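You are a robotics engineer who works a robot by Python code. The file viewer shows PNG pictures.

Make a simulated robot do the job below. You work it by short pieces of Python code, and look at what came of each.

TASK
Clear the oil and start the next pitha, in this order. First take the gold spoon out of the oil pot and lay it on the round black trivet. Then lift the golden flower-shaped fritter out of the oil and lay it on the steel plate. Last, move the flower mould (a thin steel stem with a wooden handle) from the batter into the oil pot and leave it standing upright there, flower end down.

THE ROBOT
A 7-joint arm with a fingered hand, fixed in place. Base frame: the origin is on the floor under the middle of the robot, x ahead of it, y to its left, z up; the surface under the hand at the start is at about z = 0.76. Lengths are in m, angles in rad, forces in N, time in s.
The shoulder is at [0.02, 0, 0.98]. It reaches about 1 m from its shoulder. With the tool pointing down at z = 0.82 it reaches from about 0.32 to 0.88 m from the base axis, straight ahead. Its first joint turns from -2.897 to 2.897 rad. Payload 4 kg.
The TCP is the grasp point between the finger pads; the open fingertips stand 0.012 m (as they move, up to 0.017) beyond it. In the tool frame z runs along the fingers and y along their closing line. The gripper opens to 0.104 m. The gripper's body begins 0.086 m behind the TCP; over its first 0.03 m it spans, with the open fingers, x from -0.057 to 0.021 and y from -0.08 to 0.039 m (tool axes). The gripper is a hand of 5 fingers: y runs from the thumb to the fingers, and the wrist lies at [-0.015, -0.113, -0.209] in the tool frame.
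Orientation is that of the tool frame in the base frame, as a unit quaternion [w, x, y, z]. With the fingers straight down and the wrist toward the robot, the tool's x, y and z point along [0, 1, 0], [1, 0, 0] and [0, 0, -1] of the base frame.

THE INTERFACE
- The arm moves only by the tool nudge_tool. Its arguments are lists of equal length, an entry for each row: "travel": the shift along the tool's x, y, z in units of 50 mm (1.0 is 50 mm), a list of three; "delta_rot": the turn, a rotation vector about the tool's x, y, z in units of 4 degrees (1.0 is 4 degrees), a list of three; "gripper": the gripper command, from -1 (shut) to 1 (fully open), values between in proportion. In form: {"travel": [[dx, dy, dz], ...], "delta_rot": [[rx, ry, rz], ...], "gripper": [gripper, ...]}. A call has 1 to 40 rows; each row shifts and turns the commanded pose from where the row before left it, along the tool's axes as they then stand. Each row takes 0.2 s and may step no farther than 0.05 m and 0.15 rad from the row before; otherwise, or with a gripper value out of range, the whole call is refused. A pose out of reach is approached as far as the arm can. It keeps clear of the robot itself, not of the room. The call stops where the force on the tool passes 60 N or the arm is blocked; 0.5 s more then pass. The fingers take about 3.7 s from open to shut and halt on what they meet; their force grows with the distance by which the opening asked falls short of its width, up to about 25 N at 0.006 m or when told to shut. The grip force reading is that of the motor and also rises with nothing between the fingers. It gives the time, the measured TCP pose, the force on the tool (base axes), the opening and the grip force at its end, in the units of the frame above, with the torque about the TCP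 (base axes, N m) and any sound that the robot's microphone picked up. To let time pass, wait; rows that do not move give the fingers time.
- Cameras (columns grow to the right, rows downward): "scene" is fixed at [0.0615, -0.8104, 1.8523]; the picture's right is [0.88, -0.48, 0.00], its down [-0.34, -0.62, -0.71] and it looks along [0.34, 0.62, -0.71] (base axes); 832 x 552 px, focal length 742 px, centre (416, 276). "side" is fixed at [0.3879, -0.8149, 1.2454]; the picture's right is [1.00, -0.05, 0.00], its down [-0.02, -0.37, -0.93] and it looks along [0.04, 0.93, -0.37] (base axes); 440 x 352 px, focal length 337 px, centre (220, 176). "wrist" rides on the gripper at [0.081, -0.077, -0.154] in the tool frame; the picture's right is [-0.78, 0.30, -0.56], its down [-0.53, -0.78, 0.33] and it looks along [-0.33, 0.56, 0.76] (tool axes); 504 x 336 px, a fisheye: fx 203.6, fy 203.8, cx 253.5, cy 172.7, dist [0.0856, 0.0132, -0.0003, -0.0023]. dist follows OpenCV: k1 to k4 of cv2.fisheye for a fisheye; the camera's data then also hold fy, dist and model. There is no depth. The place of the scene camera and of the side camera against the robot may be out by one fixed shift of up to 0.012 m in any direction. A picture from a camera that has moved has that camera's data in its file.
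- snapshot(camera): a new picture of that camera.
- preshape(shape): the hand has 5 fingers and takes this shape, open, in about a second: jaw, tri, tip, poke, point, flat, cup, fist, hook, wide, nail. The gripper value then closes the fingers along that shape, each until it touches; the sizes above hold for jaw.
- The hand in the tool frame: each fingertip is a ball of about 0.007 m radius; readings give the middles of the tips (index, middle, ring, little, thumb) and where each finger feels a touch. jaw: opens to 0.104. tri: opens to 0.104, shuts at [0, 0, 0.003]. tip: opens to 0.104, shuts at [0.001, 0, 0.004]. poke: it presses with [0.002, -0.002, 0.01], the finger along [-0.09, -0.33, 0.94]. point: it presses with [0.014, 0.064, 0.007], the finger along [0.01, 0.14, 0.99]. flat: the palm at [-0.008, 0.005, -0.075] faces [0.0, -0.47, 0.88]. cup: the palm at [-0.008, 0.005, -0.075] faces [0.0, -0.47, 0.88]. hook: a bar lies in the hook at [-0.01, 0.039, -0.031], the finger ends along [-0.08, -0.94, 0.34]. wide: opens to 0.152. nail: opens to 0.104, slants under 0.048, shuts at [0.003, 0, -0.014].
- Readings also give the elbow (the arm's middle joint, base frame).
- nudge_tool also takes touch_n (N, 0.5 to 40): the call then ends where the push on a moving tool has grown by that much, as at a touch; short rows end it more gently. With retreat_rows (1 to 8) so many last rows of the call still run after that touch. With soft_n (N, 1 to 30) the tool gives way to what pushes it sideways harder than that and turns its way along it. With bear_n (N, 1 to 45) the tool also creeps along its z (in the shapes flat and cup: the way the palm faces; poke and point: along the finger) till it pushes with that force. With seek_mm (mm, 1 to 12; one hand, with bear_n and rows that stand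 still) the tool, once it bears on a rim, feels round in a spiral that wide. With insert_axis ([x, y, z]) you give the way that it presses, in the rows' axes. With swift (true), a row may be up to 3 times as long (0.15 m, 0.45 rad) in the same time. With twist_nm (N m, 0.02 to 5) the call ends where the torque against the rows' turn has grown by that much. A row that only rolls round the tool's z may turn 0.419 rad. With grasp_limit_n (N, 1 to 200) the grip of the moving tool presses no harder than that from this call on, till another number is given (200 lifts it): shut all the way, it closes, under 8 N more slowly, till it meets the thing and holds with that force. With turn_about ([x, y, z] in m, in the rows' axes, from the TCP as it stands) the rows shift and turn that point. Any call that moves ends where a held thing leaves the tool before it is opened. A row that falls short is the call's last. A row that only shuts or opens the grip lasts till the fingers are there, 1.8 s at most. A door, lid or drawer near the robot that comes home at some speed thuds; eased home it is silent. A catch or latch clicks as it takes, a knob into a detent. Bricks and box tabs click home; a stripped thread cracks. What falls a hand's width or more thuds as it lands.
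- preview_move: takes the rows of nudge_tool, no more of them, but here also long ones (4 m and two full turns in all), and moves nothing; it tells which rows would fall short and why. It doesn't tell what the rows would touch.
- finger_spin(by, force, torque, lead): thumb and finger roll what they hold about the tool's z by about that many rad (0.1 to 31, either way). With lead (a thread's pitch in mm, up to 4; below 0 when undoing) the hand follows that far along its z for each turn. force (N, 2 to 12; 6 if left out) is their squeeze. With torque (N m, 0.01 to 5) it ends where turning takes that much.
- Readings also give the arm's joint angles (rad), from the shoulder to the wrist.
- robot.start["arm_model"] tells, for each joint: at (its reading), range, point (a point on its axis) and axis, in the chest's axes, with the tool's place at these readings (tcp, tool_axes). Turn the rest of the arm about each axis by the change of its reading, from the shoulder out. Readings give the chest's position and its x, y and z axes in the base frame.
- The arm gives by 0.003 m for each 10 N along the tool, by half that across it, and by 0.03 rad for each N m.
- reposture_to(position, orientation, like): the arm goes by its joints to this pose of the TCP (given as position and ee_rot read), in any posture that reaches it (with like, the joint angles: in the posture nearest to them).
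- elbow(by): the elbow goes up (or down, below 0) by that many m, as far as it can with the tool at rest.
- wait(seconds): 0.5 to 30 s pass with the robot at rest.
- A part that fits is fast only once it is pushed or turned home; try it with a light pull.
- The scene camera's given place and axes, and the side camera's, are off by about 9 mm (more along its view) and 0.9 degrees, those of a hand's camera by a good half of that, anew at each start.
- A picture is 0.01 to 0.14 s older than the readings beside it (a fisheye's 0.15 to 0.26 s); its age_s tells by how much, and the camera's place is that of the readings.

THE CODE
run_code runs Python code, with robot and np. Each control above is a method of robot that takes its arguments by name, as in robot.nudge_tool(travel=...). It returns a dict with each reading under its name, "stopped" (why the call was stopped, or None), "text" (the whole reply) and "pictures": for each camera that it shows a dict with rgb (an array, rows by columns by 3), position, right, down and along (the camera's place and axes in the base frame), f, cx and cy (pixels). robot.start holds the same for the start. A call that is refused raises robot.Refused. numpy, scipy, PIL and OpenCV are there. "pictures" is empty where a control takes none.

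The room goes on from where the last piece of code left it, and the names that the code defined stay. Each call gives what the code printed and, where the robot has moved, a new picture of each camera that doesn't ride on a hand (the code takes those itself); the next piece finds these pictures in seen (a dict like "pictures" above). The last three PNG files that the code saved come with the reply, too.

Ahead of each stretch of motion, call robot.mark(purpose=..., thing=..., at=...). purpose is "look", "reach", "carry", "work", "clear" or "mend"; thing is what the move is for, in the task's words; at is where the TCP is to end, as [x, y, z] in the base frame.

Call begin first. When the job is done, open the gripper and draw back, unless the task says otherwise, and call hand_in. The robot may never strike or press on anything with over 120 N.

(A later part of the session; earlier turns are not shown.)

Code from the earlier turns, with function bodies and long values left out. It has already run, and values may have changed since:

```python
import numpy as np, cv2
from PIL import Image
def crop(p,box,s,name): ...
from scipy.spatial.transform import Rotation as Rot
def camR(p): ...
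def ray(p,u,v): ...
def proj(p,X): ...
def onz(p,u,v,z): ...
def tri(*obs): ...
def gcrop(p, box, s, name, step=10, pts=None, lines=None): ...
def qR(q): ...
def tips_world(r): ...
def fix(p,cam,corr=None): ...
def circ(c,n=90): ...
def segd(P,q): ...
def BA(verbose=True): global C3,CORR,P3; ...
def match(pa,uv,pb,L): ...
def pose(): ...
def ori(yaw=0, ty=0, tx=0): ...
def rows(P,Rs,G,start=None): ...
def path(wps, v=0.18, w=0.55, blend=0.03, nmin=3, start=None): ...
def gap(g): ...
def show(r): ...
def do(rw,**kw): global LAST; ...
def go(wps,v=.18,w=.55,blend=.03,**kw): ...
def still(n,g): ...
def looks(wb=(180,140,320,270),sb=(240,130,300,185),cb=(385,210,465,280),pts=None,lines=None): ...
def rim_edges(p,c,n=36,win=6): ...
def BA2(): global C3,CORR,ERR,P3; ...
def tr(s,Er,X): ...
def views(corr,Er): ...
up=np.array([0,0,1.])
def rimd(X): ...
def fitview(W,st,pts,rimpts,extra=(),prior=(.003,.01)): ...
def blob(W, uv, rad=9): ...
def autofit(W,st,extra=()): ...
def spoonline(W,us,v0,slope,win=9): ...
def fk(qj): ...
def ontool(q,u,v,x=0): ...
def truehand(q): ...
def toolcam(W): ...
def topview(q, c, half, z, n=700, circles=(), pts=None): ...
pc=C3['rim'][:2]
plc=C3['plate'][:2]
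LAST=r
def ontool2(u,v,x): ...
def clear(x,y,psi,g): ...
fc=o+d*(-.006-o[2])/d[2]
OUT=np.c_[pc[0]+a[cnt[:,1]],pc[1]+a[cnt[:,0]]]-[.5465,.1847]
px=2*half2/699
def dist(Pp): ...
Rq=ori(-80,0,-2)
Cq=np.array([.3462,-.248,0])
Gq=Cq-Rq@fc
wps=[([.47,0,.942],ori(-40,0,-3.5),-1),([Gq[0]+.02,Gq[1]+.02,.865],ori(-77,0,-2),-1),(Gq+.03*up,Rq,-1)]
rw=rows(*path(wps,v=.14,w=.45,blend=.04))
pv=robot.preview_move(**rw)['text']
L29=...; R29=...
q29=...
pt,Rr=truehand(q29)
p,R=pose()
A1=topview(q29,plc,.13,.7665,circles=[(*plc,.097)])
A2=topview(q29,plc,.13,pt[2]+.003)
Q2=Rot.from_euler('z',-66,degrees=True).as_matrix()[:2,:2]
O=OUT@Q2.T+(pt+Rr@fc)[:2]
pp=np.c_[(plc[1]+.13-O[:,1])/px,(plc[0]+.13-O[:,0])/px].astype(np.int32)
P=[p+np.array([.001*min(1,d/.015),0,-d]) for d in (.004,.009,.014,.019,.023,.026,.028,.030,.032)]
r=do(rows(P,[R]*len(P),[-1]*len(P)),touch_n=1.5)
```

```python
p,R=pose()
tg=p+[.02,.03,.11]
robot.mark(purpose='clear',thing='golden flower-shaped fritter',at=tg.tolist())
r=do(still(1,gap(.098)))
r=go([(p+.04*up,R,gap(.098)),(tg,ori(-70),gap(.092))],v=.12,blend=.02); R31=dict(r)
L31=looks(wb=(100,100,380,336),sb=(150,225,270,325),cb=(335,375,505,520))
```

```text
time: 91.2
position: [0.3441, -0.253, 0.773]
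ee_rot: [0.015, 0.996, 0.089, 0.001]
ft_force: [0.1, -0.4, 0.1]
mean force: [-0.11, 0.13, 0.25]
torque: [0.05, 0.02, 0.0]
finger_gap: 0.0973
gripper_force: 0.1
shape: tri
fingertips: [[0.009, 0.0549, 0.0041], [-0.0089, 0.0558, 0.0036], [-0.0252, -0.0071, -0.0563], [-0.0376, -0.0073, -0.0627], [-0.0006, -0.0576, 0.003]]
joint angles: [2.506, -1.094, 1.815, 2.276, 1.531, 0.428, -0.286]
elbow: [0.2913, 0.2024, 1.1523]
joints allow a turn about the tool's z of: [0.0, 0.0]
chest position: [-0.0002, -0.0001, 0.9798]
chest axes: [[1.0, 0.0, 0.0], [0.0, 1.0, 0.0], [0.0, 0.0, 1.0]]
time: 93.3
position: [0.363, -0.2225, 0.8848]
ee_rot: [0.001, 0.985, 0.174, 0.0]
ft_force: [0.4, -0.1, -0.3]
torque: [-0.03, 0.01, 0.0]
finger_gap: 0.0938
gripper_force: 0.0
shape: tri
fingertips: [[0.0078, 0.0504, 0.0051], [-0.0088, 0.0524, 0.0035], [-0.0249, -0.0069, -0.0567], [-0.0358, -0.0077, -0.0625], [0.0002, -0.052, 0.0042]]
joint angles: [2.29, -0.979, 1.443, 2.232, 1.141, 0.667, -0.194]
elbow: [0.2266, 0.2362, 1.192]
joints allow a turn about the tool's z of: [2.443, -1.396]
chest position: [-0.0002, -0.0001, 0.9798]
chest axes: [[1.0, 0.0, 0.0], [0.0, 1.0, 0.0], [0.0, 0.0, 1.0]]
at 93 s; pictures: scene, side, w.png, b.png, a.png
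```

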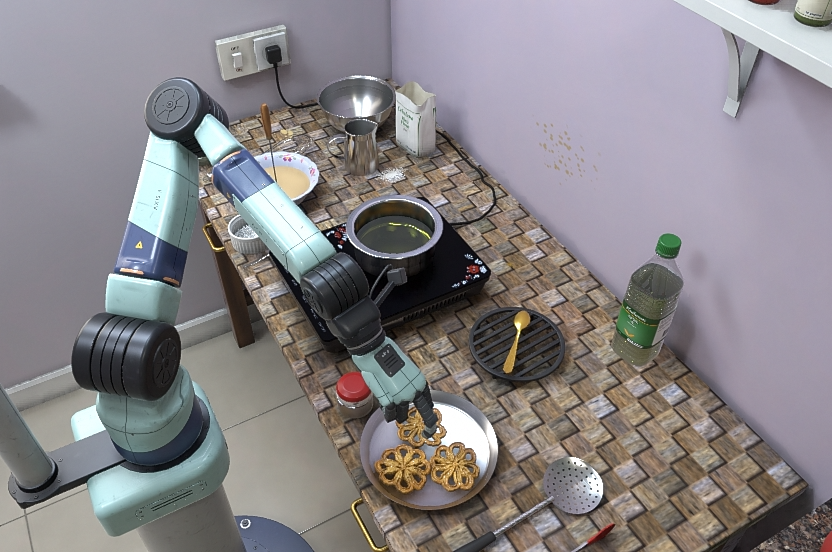

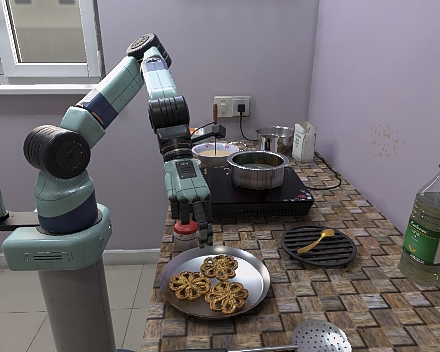

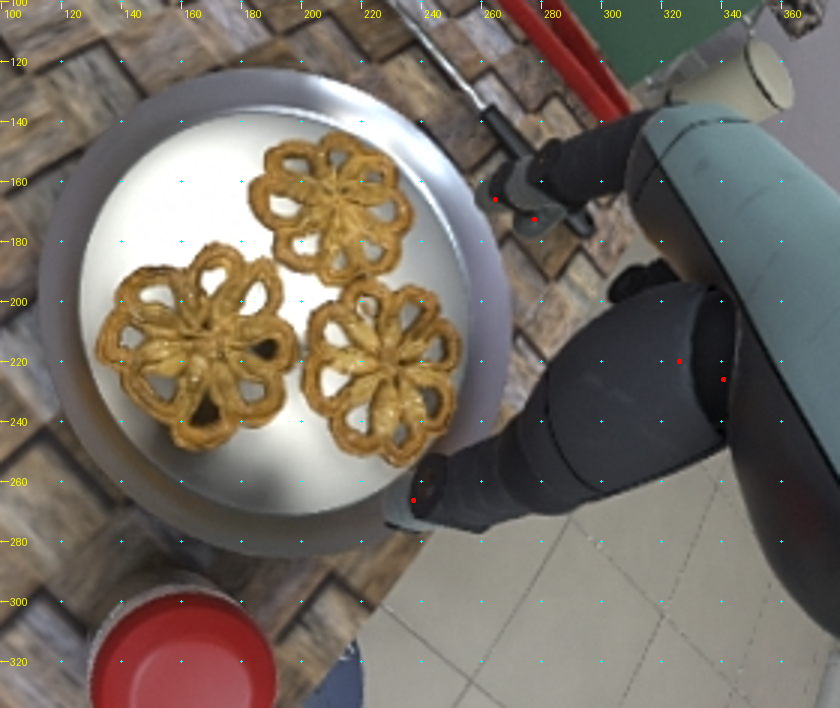

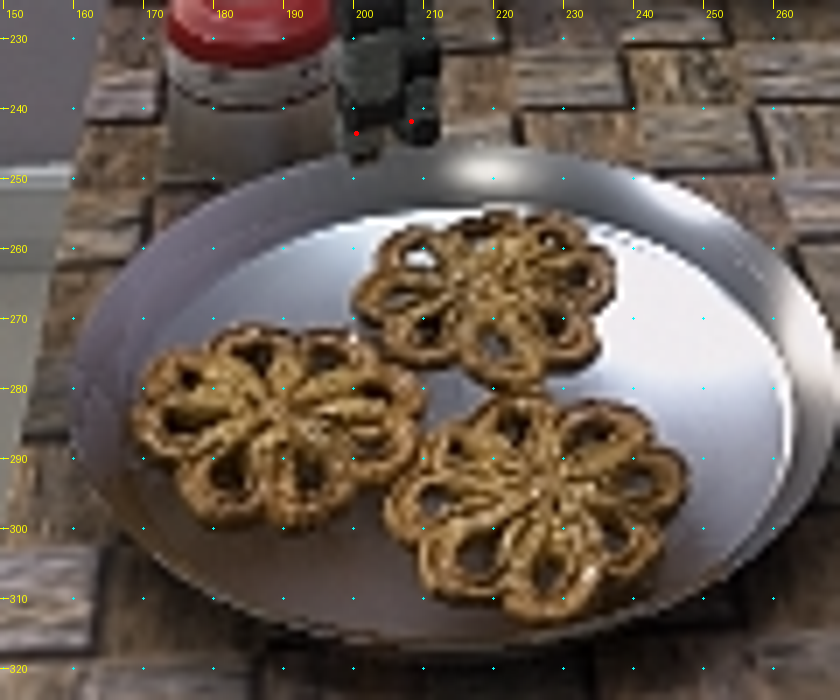

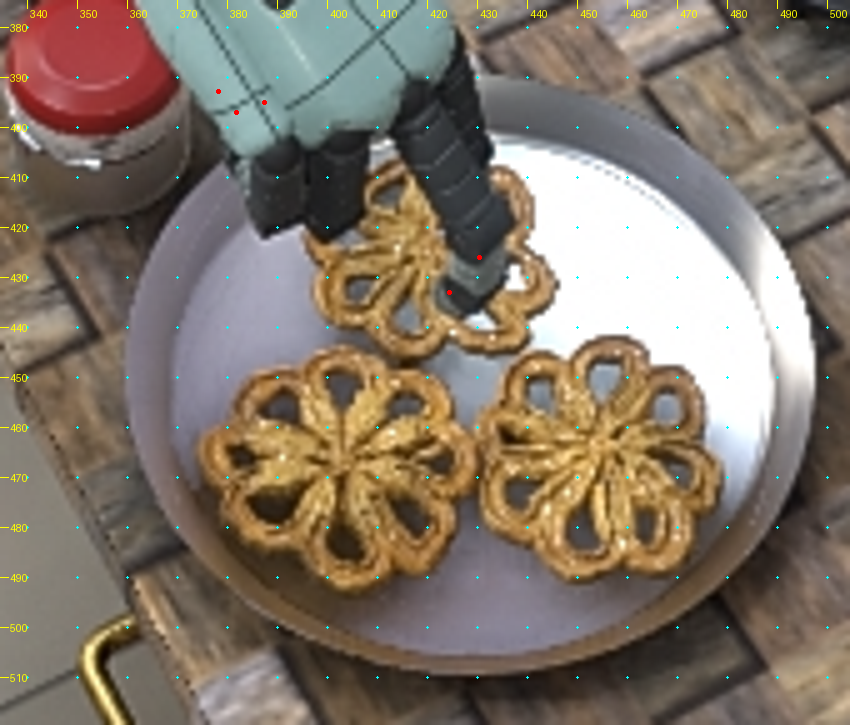

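```python
V31={c:fix(L31[c],c) for c in L31}
print('fritter',tri((V31['scene'],402.5,466.5),(V31['side'],189,283.5),(V31['wrist'],229,221.5)))
Rm=ori(12); Mx=np.array([.4295,.5098,0])
robot.mark(purpose='reach',thing='flower mould',at=(Mx+.974*up).tolist())
wps=[([.44,.08,1.02],ori(-28),gap(.07)),(Mx+[0,-.02,1.075],ori(11),gap(.048)),(Mx+1.03*up,Rm,gap(.046))]
rw=rows(*path(wps,v=.23,w=.65,blend=.045)); pv=robot.preview_move(**rw)['text']; print(len(rw['gripper']),pv)
if pv.startswith('every row'):
    r=do(rw); R32=dict(r)
    L32=looks(wb=(130,130,330,320),sb=(185,70,245,165),cb=(215,50,325,200),lines=[np.linspace(P3['stem'],P3['htop'],10)])
```

```text
fritter (array([ 0.3467, -0.2492,  0.7679]), [0.0003, 0.0003, 0.0001])
21 every row is in reach
fingertips at the last pose, as now bent (base frame): [[0.477, 0.529, 1.024], [0.483, 0.513, 1.025], [0.428, 0.485, 1.085], [0.43, 0.474, 1.092], [0.379, 0.5, 1.025]]
time: 98.1
position: [0.4312, 0.5082, 1.0271]
ee_rot: [0.0, 0.63, 0.776, 0.001]
ft_force: [0.6, -0.1, -1.0]
torque: [0.01, 0.0, 0.03]
finger_gap: 0.0471
gripper_force: 0.1
shape: tri
fingertips: [[0.0073, 0.0309, 0.0042], [-0.01, 0.0298, 0.004], [-0.0247, -0.007, -0.0549], [-0.0371, -0.0077, -0.0619], [0.0008, -0.0311, 0.0032]]
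joint angles: [1.454, -1.162, 1.395, 1.253, 1.131, 1.21, 0.145]
elbow: [-0.0177, 0.3465, 1.1293]
joints allow a turn about the tool's z of: [1.222, -2.443]
chest position: [-0.0002, -0.0001, 0.9798]
chest axes: [[1.0, 0.0, 0.0], [0.0, 1.0, 0.0], [0.0, 0.0, 1.0]]
at 98 s; pictures: scene, side, w.png, b.png, a.png
```

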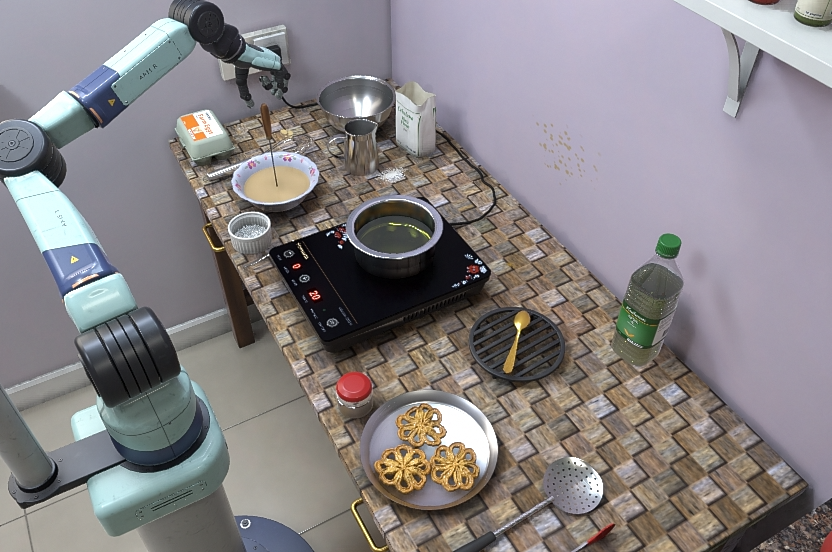

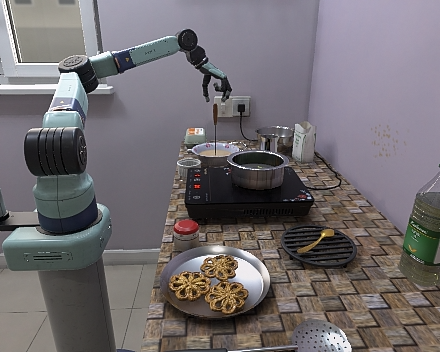

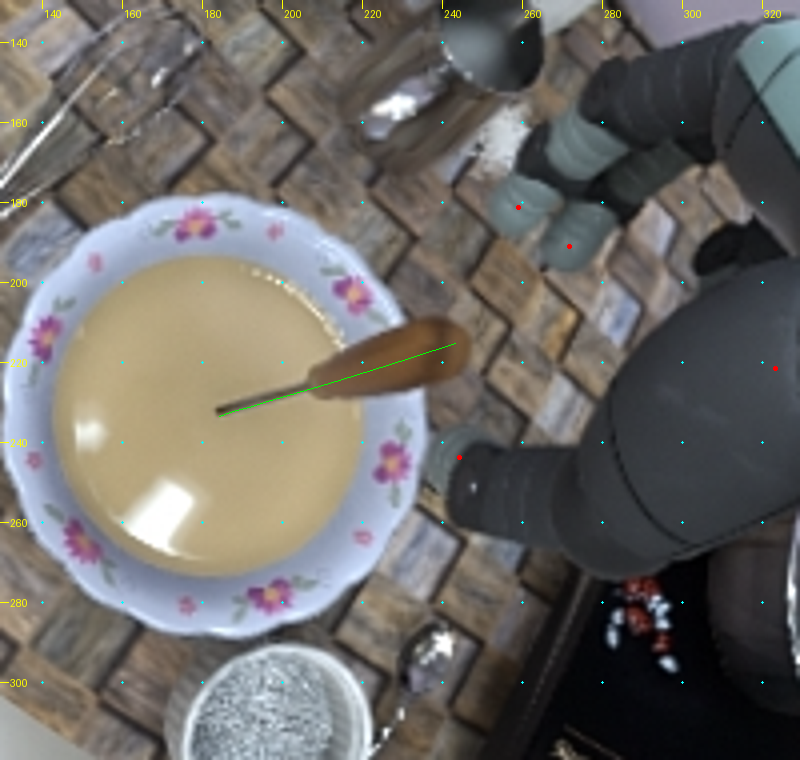

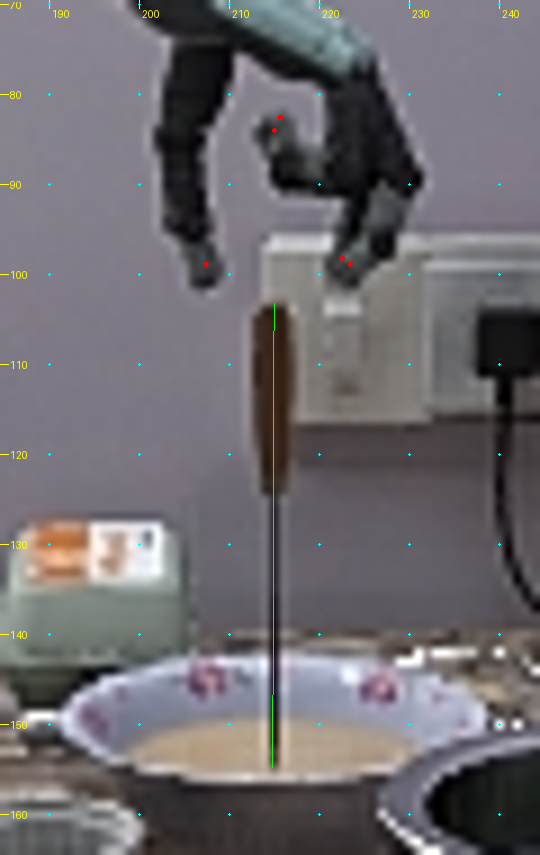

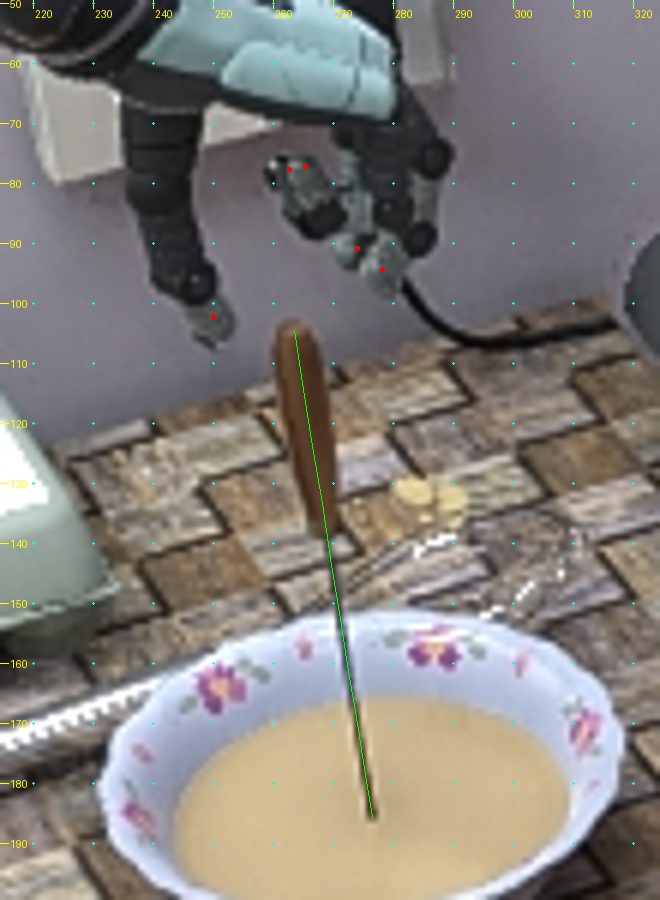

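```python
q32,e32=fitview(L32['wrist'],R32,{'fl1':(141,214),'fl2':(178.3,185.7),'fl3':(217.7,203),'fl4':(150,264.5),'stem':(184,232.3),'leaf':(296.7,295.3),'htop':(242.5,215.7)},{},prior=(.002,.007))
pt,Rr=truehand(q32); p,R=pose(); print(pt,p)
tc=toolcam(L32['wrist']); o,d=ray(tc,242.3,215.8); print(o+d*(.023-o[2])/d[2], Rr.T@(P3['htop']-pt))
Gm=np.array([.4293,.5098,.975])
P,Rs,G=path([(Gm,Rm,gap(.034))],v=.08,start=(pt,Rr))
r=do(rows(P,Rs,G,start=(pt,Rr))); R33=dict(r)
L33=looks(wb=(180,150,320,280),sb=(185,80,245,165),cb=(225,70,315,170))
gcrop(toolcam(L33['wrist']),(180,150,320,280),6,'w.png',pts=np.array(r['fingertips']),lines=[np.linspace([0,0,-.03],[0,0,.18],20)])
```

```text
err [-0.0001  0.      0.0015 -0.003   0.0047  0.0007] rms 0.5154126937613634
[0.4315 0.5077 1.0285] [0.4312 0.5082 1.0271]
[ 0.003  -0.0015  0.023 ] [ 0.0028 -0.0011  0.0228]
time: 99.6
position: [0.4275, 0.5128, 0.9758]
ee_rot: [0.0, 0.628, 0.778, 0.0]
ft_force: [-0.5, 0.9, -0.6]
torque: [-0.02, 0.02, -0.03]
finger_gap: 0.0344
gripper_force: 0.1
shape: tri
fingertips: [[0.0098, 0.0228, 0.0042], [-0.0089, 0.0239, 0.0033], [-0.0247, -0.007, -0.0549], [-0.036, -0.0082, -0.0625], [-0.0007, -0.0248, 0.0025]]
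joint angles: [1.422, -1.218, 1.449, 1.335, 1.171, 1.121, 0.129]
elbow: [-0.0332, 0.354, 1.1147]
joints allow a turn about the tool's z of: [1.396, -2.618]
chest position: [-0.0002, -0.0001, 0.9798]
chest axes: [[1.0, 0.0, 0.0], [0.0, 1.0, 0.0], [0.0, 0.0, 1.0]]
at 100 s; pictures: scene, side, b.png, a.png, w.png
```

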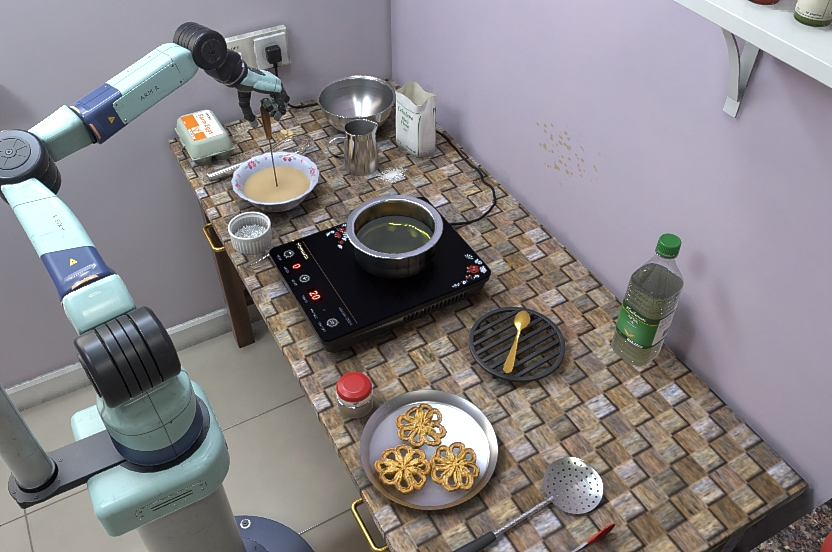

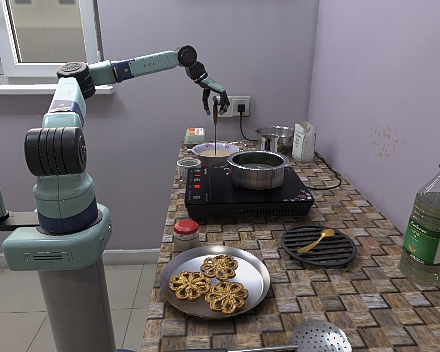

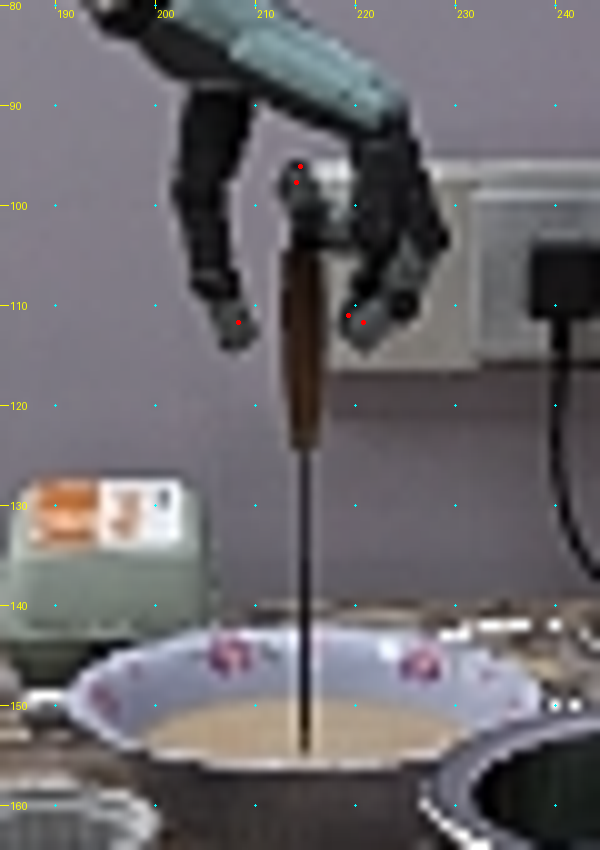

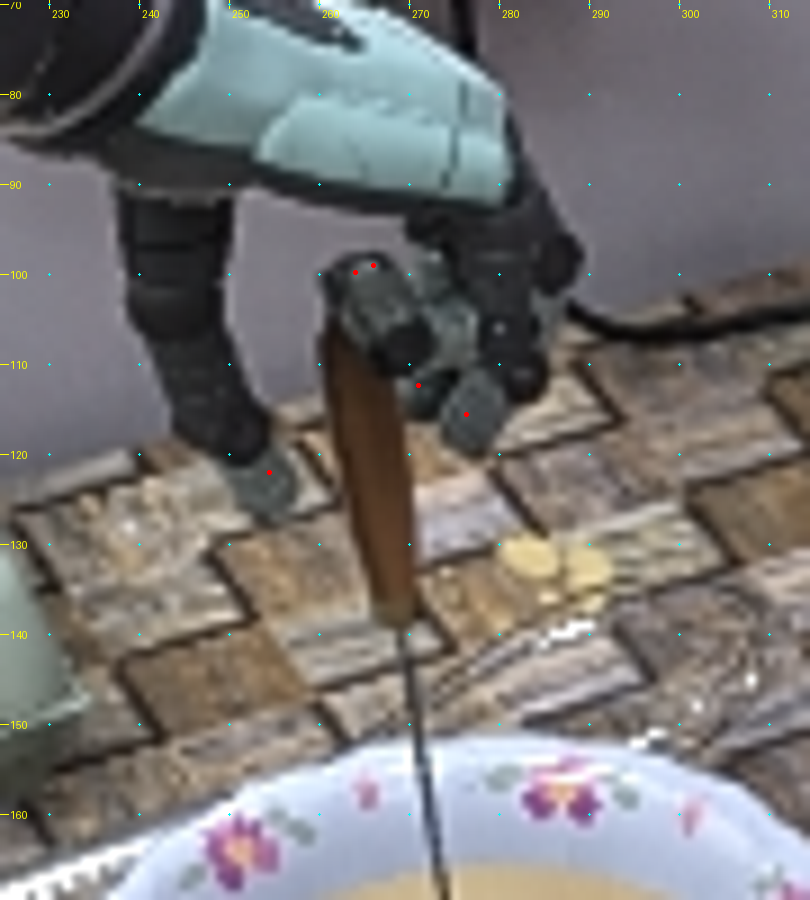

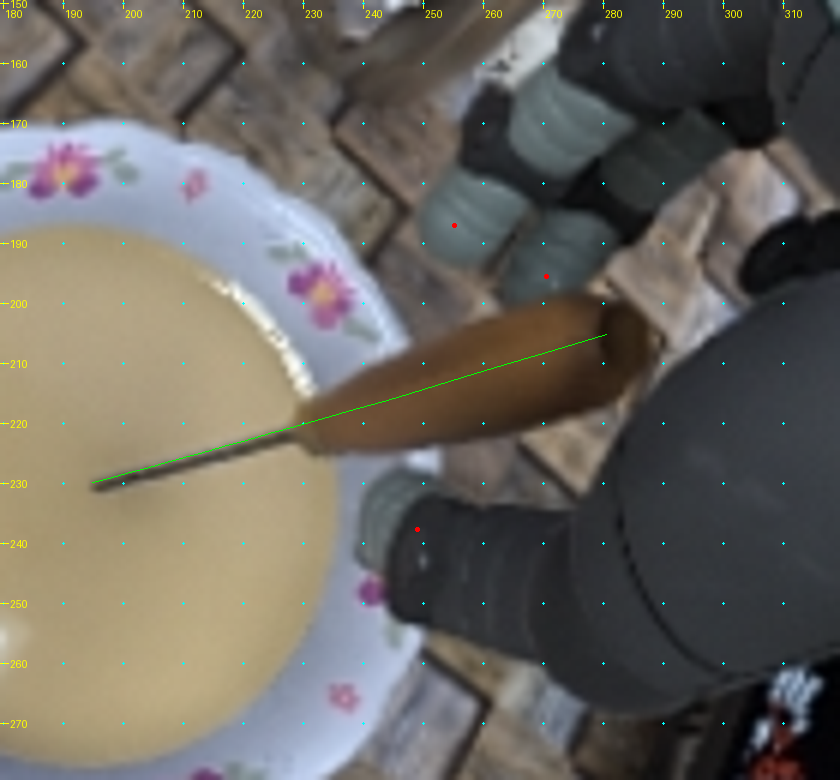

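```python
rw=dict(travel=[[-.0017/.05,.0005/.05,0],[0,0,0],[0,0,0]],delta_rot=[[0,0,0]]*3,gripper=[gap(.029),-1,-1])
r=do(rw,grasp_limit_n=7.5); R34=dict(r)
L34=looks(wb=(180,150,320,280),sb=(185,80,245,165),cb=(225,70,315,200))
gcrop(toolcam(L34['wrist']),(180,150,320,280),6,'w.png',pts=np.array(r['fingertips']),lines=[np.linspace([0,0,-.03],[0,0,.18],20)])
```

```text
time: 101.8
position: [0.4292, 0.5124, 0.9754]
ee_rot: [0.0, 0.627, 0.779, 0.001]
ft_force: [0.0, -0.2, 0.3]
mean force: [-0.18, 0.21, 0.01]
torque: [0.01, 0.0, 0.01]
finger_gap: 0.008
gripper_force: 4.7
shape: tri
fingertips: [[0.0088, 0.0056, 0.0032], [-0.0096, 0.0134, 0.0037], [-0.0249, -0.0067, -0.0615], [-0.0358, -0.0078, -0.0677], [0.0015, -0.0136, 0.003]]
touch: [[0.0026, 0.0024, 0.0025], [-0.0069, 0.0085, 0.0044], -, -, [-0.0023, -0.0084, 0.003]]
joint angles: [1.424, -1.218, 1.45, 1.335, 1.171, 1.119, 0.127]
elbow: [-0.0325, 0.3538, 1.1117]
joints allow a turn about the tool's z of: [1.396, -2.618]
chest position: [-0.0002, -0.0001, 0.9798]
chest axes: [[1.0, 0.0, 0.0], [0.0, 1.0, 0.0], [0.0, 0.0, 1.0]]
at 102 s; pictures: scene, side, b.png, a.png, w.png
```

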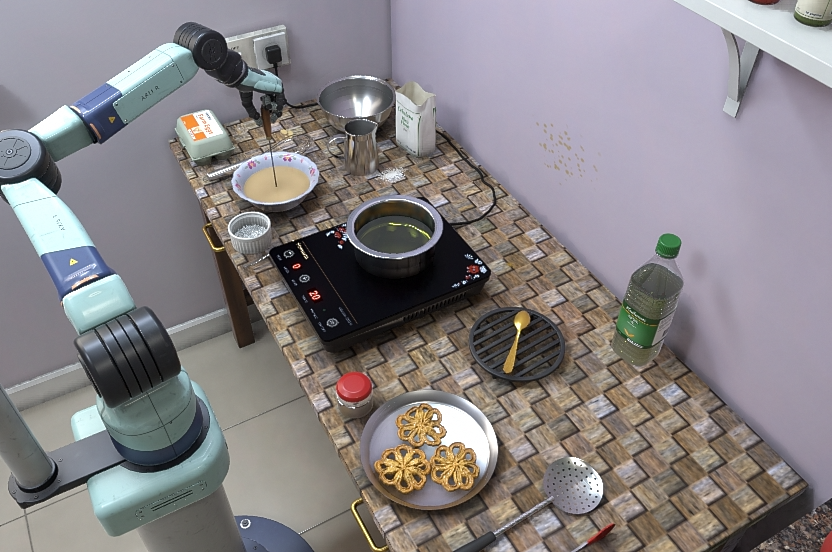

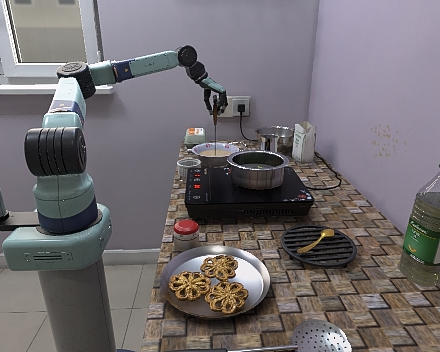

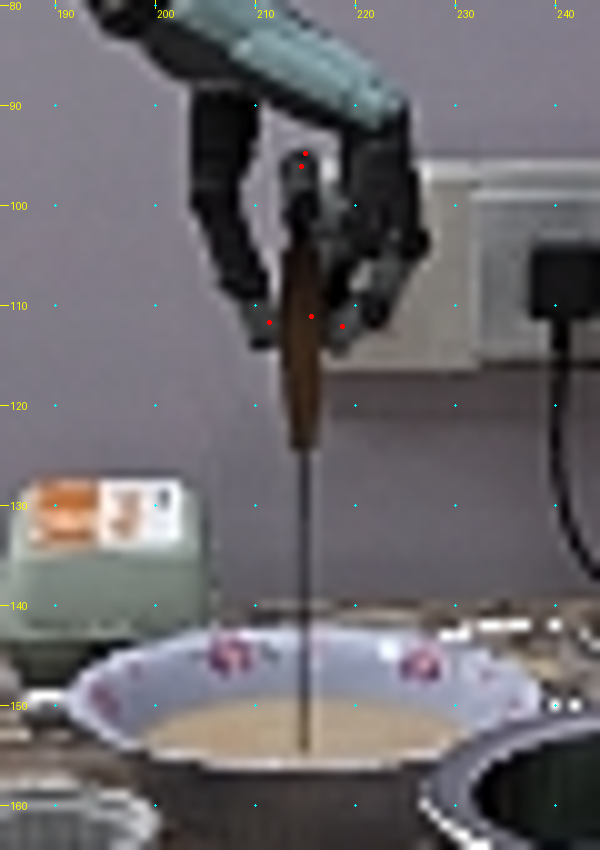

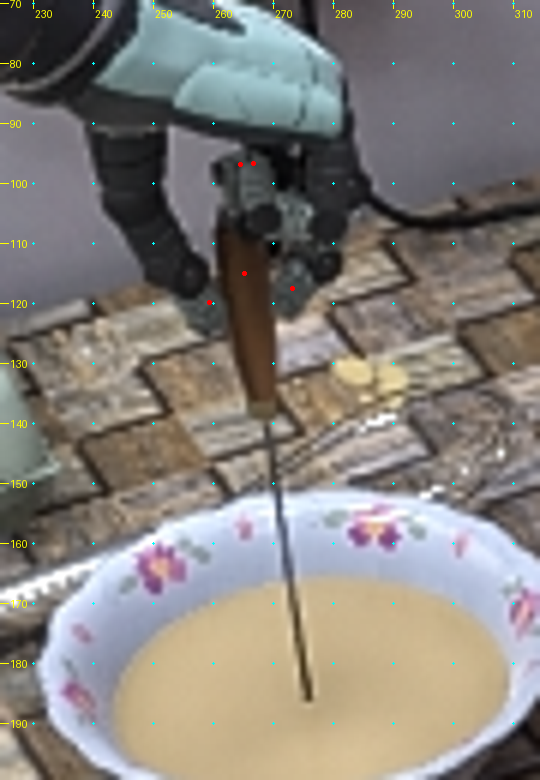

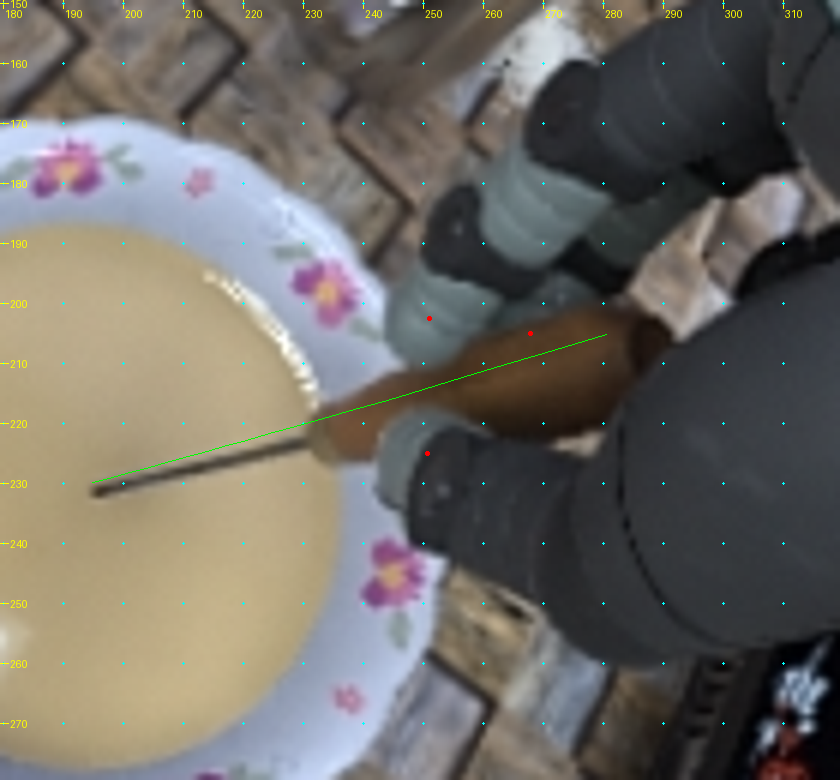

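```python
p,R=pose()
robot.mark(purpose='mend',thing='flower mould',at=(p-.0045*R[:,0]).tolist())
g=gap(.026)
rw=dict(travel=[[0,0,0],[-.0022/.05,0,0],[-.0023/.05,0,0]],delta_rot=[[0,0,0]]*3,gripper=[g]*3)
r=do(rw); R35=dict(r)
L35=looks(wb=(180,150,320,280),sb=(195,90,235,135),cb=(240,90,295,145))
gcrop(toolcam(L35['wrist']),(185,165,305,260),9,'w.png',pts=np.r_[np.array(r['fingertips']),[[0,0,-.03],[0,0,.052],[0,0,.181]]],lines=[np.linspace([0,0,-.03],[0,0,.181],20),circ([0,0,-.029,.006]),circ([0,0,.052,.005])])
```

```text
time: 103.7
position: [0.4289, 0.5083, 0.9746]
ee_rot: [0.0, 0.627, 0.779, 0.0]
ft_force: [0.1, -0.4, -0.4]
torque: [-0.02, 0.01, -0.02]
finger_gap: 0.0258
gripper_force: 0.1
shape: tri
fingertips: [[0.0096, 0.0206, 0.0037], [-0.009, 0.0197, 0.0042], [-0.0238, -0.0073, -0.0547], [-0.0364, -0.0079, -0.062], [0.0009, -0.0204, 0.0031]]
joint angles: [1.421, -1.213, 1.45, 1.351, 1.173, 1.114, 0.113]
elbow: [-0.0335, 0.3534, 1.1135]
joints allow a turn about the tool's z of: [1.396, -2.618]
chest position: [-0.0002, -0.0001, 0.9798]
chest axes: [[1.0, 0.0, 0.0], [0.0, 1.0, 0.0], [0.0, 0.0, 1.0]]
at 104 s; pictures: scene, side, b.png, a.png, w.png
```

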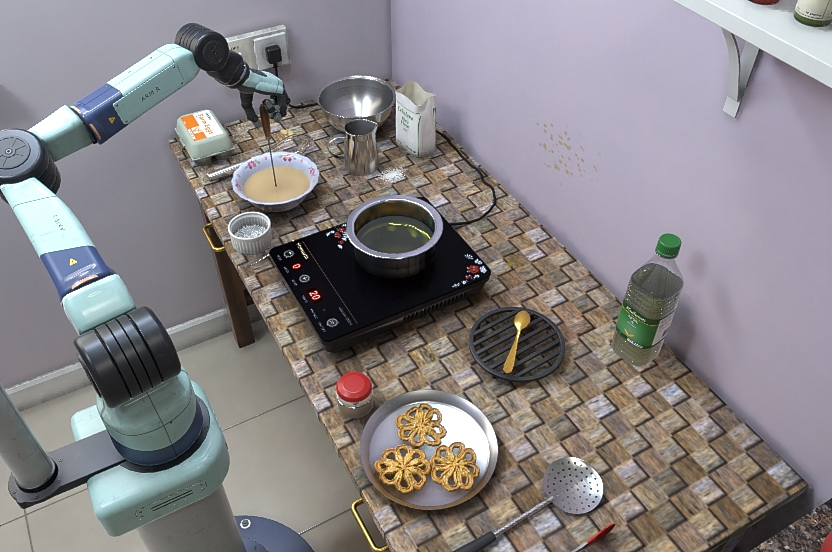

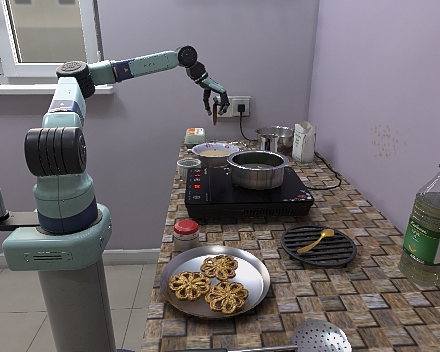

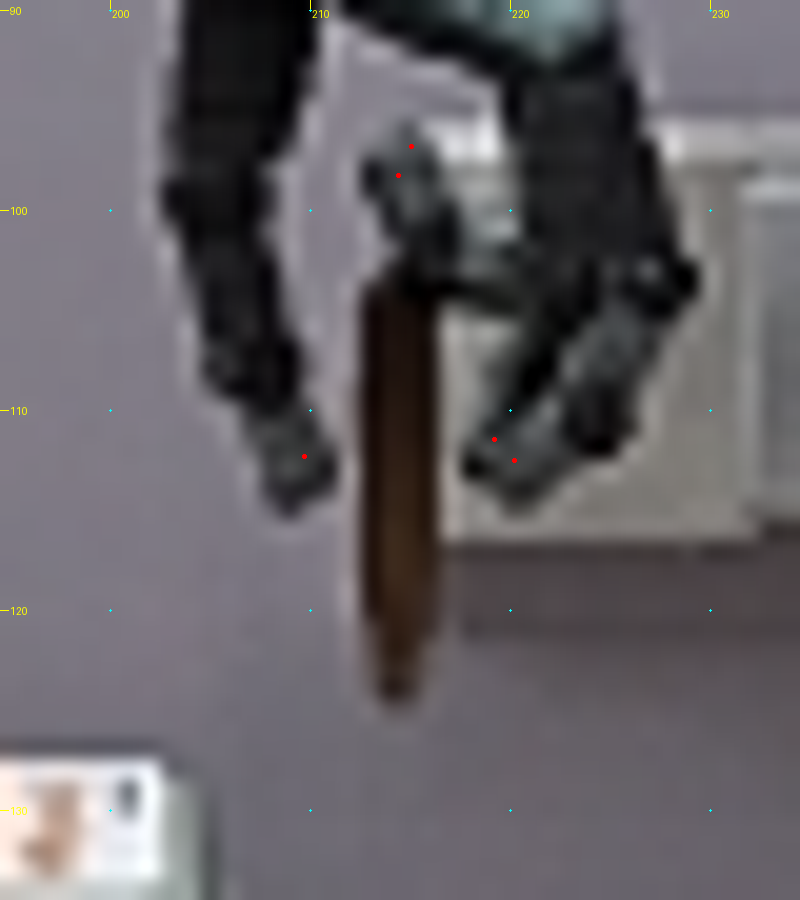

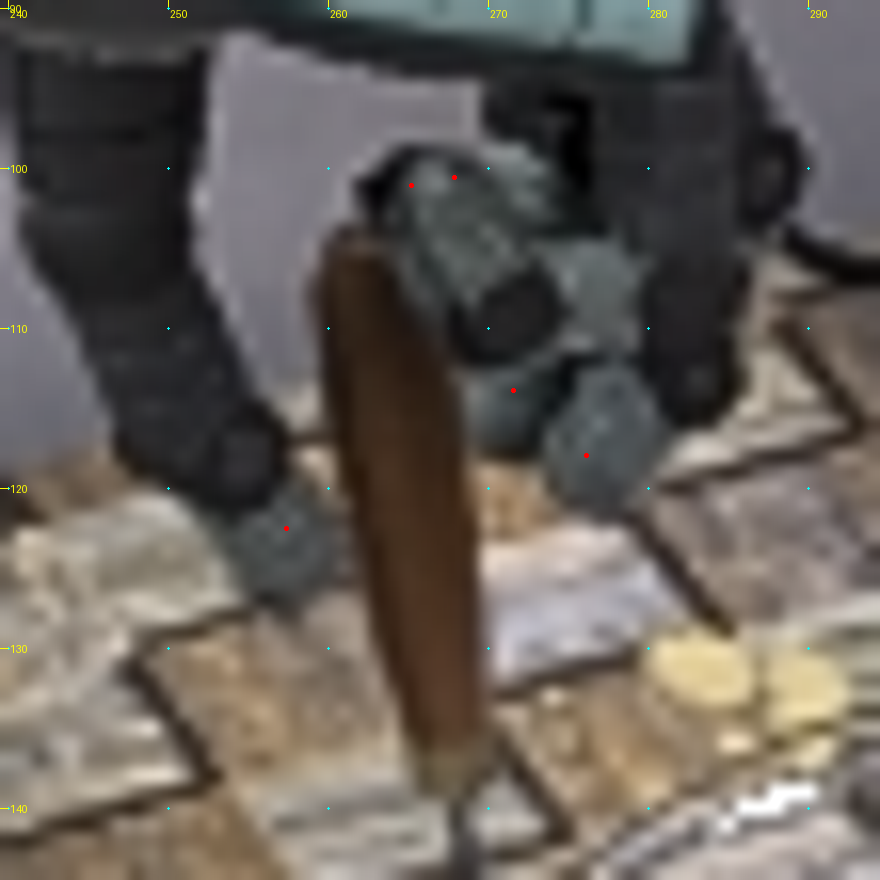

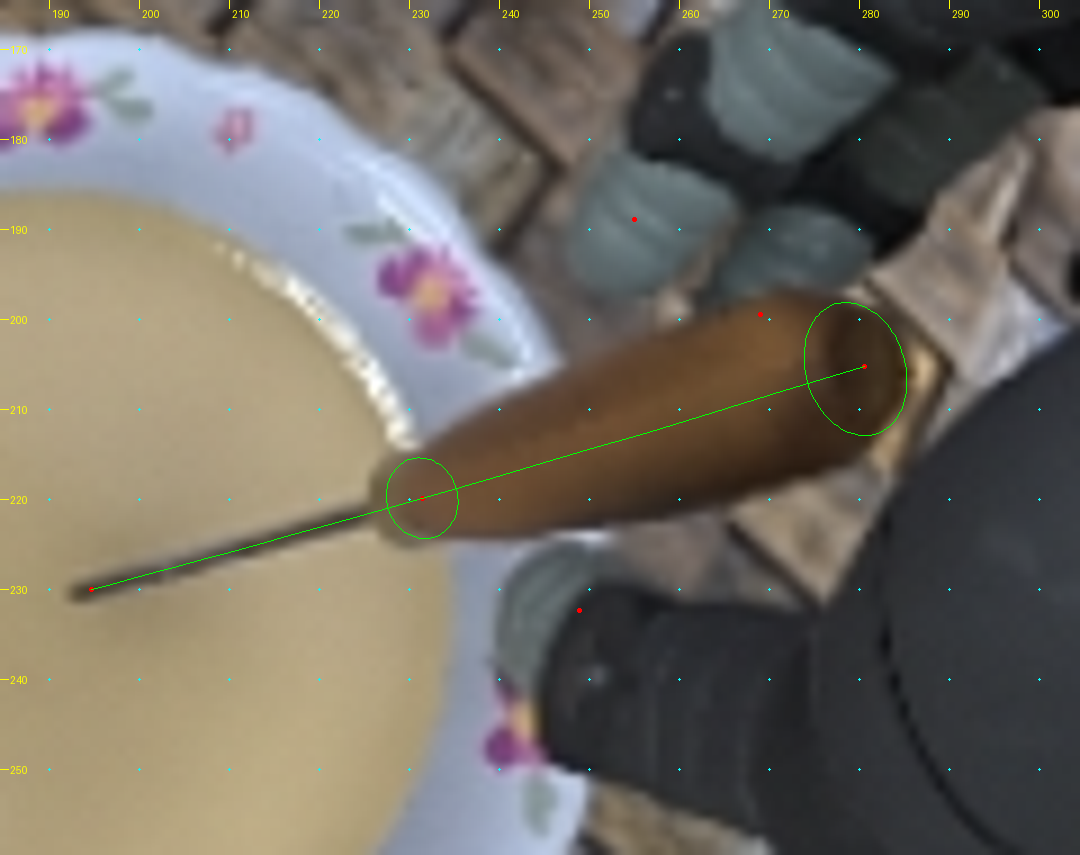

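```python
robot.mark(purpose='reach',thing='flower mould',at=list(LAST['position']))
r=do(still(2,-1),grasp_limit_n=7.5); R36=dict(r)
W=robot.snapshot(camera='wrist')['pictures']['wrist']
gcrop(toolcam(W),(185,165,305,260),8,'w.png',pts=np.r_[np.array(r['fingertips']),[[0,0,-.03],[0,0,.052],[0,0,.181]]],lines=[np.linspace([0,0,-.03],[0,0,.181],20)])
```

```text
time: 105.8
position: [0.4289, 0.5082, 0.9744]
ee_rot: [0.0, 0.627, 0.779, 0.0]
ft_force: [0.5, -0.8, 0.8]
mean force: [-0.04, 0.12, 0.01]
torque: [0.03, 0.01, 0.0]
finger_gap: 0.0099
gripper_force: 4.7
shape: tri
fingertips: [[0.0083, 0.0124, 0.0045], [-0.009, 0.0058, 0.0027], [-0.0246, -0.0056, -0.0628], [-0.0361, -0.0073, -0.0678], [0.0001, -0.0137, 0.0028]]
touch: [[0.0066, 0.0073, 0.004], [-0.0047, 0.0032, 0.0036], -, -, [0.0008, -0.0087, 0.0027]]
joint angles: [1.421, -1.213, 1.45, 1.351, 1.173, 1.114, 0.113]
elbow: [-0.0335, 0.3534, 1.1135]
joints allow a turn about the tool's z of: [1.396, -2.618]
chest position: [-0.0002, -0.0001, 0.9798]
chest axes: [[1.0, 0.0, 0.0], [0.0, 1.0, 0.0], [0.0, 0.0, 1.0]]
at 106 s; pictures: scene, side, w.png
```

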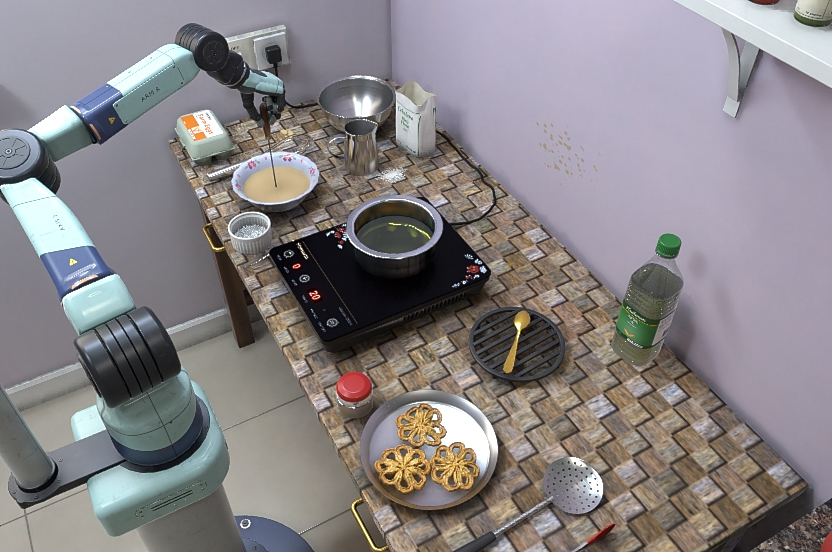

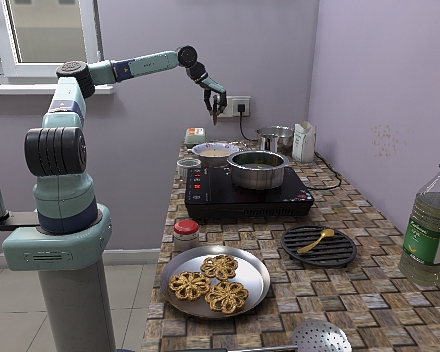

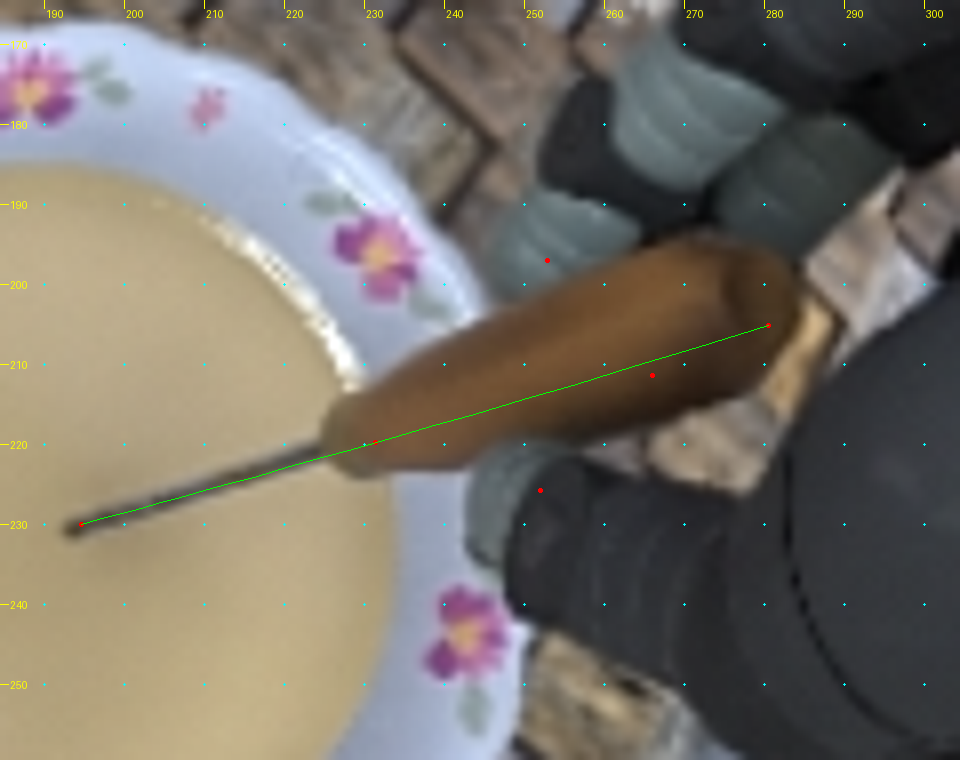

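```python
p,R=pose(); pM=p.copy()
robot.mark(purpose='carry',thing='flower mould',at=[pc[0],pc[1],1.04])
r=go([(p+.06*up,R,-1)],v=.06); R37=dict(r)
L37=looks(wb=(150,165,305,280),sb=(185,75,245,165),cb=(225,65,325,210))
gcrop(toolcam(L37['wrist']),(150,165,305,280),7,'w.png',pts=np.r_[np.array(r['fingertips']),[[0,0,-.03],[0,0,.052],[0,0,.2]]],lines=[np.linspace([0,0,-.03],[0,0,.2],20)])
```

```text
time: 107.8
position: [0.4299, 0.5069, 1.0358]
ee_rot: [0.001, 0.628, 0.778, 0.0]
ft_force: [0.4, 0.4, -0.6]
torque: [-0.05, -0.03, -0.01]
finger_gap: 0.01
gripper_force: 7.3
shape: tri
fingertips: [[0.0088, 0.0126, 0.0044], [-0.0085, 0.0061, 0.0033], [-0.0259, -0.0044, -0.0654], [-0.037, -0.0055, -0.0705], [-0.0012, -0.0144, 0.0016]]
touch: [[0.0066, 0.0067, 0.0038], [-0.0033, 0.003, 0.0032], -, -, [-0.0002, -0.0082, 0.0032]]
joint angles: [1.454, -1.145, 1.395, 1.246, 1.121, 1.216, 0.138]
elbow: [-0.0169, 0.3448, 1.1352]
joints allow a turn about the tool's z of: [1.222, -2.443]
chest position: [-0.0002, -0.0001, 0.9798]
chest axes: [[1.0, 0.0, 0.0], [0.0, 1.0, 0.0], [0.0, 0.0, 1.0]]
at 108 s; pictures: scene, side, b.png, a.png, w.png
```

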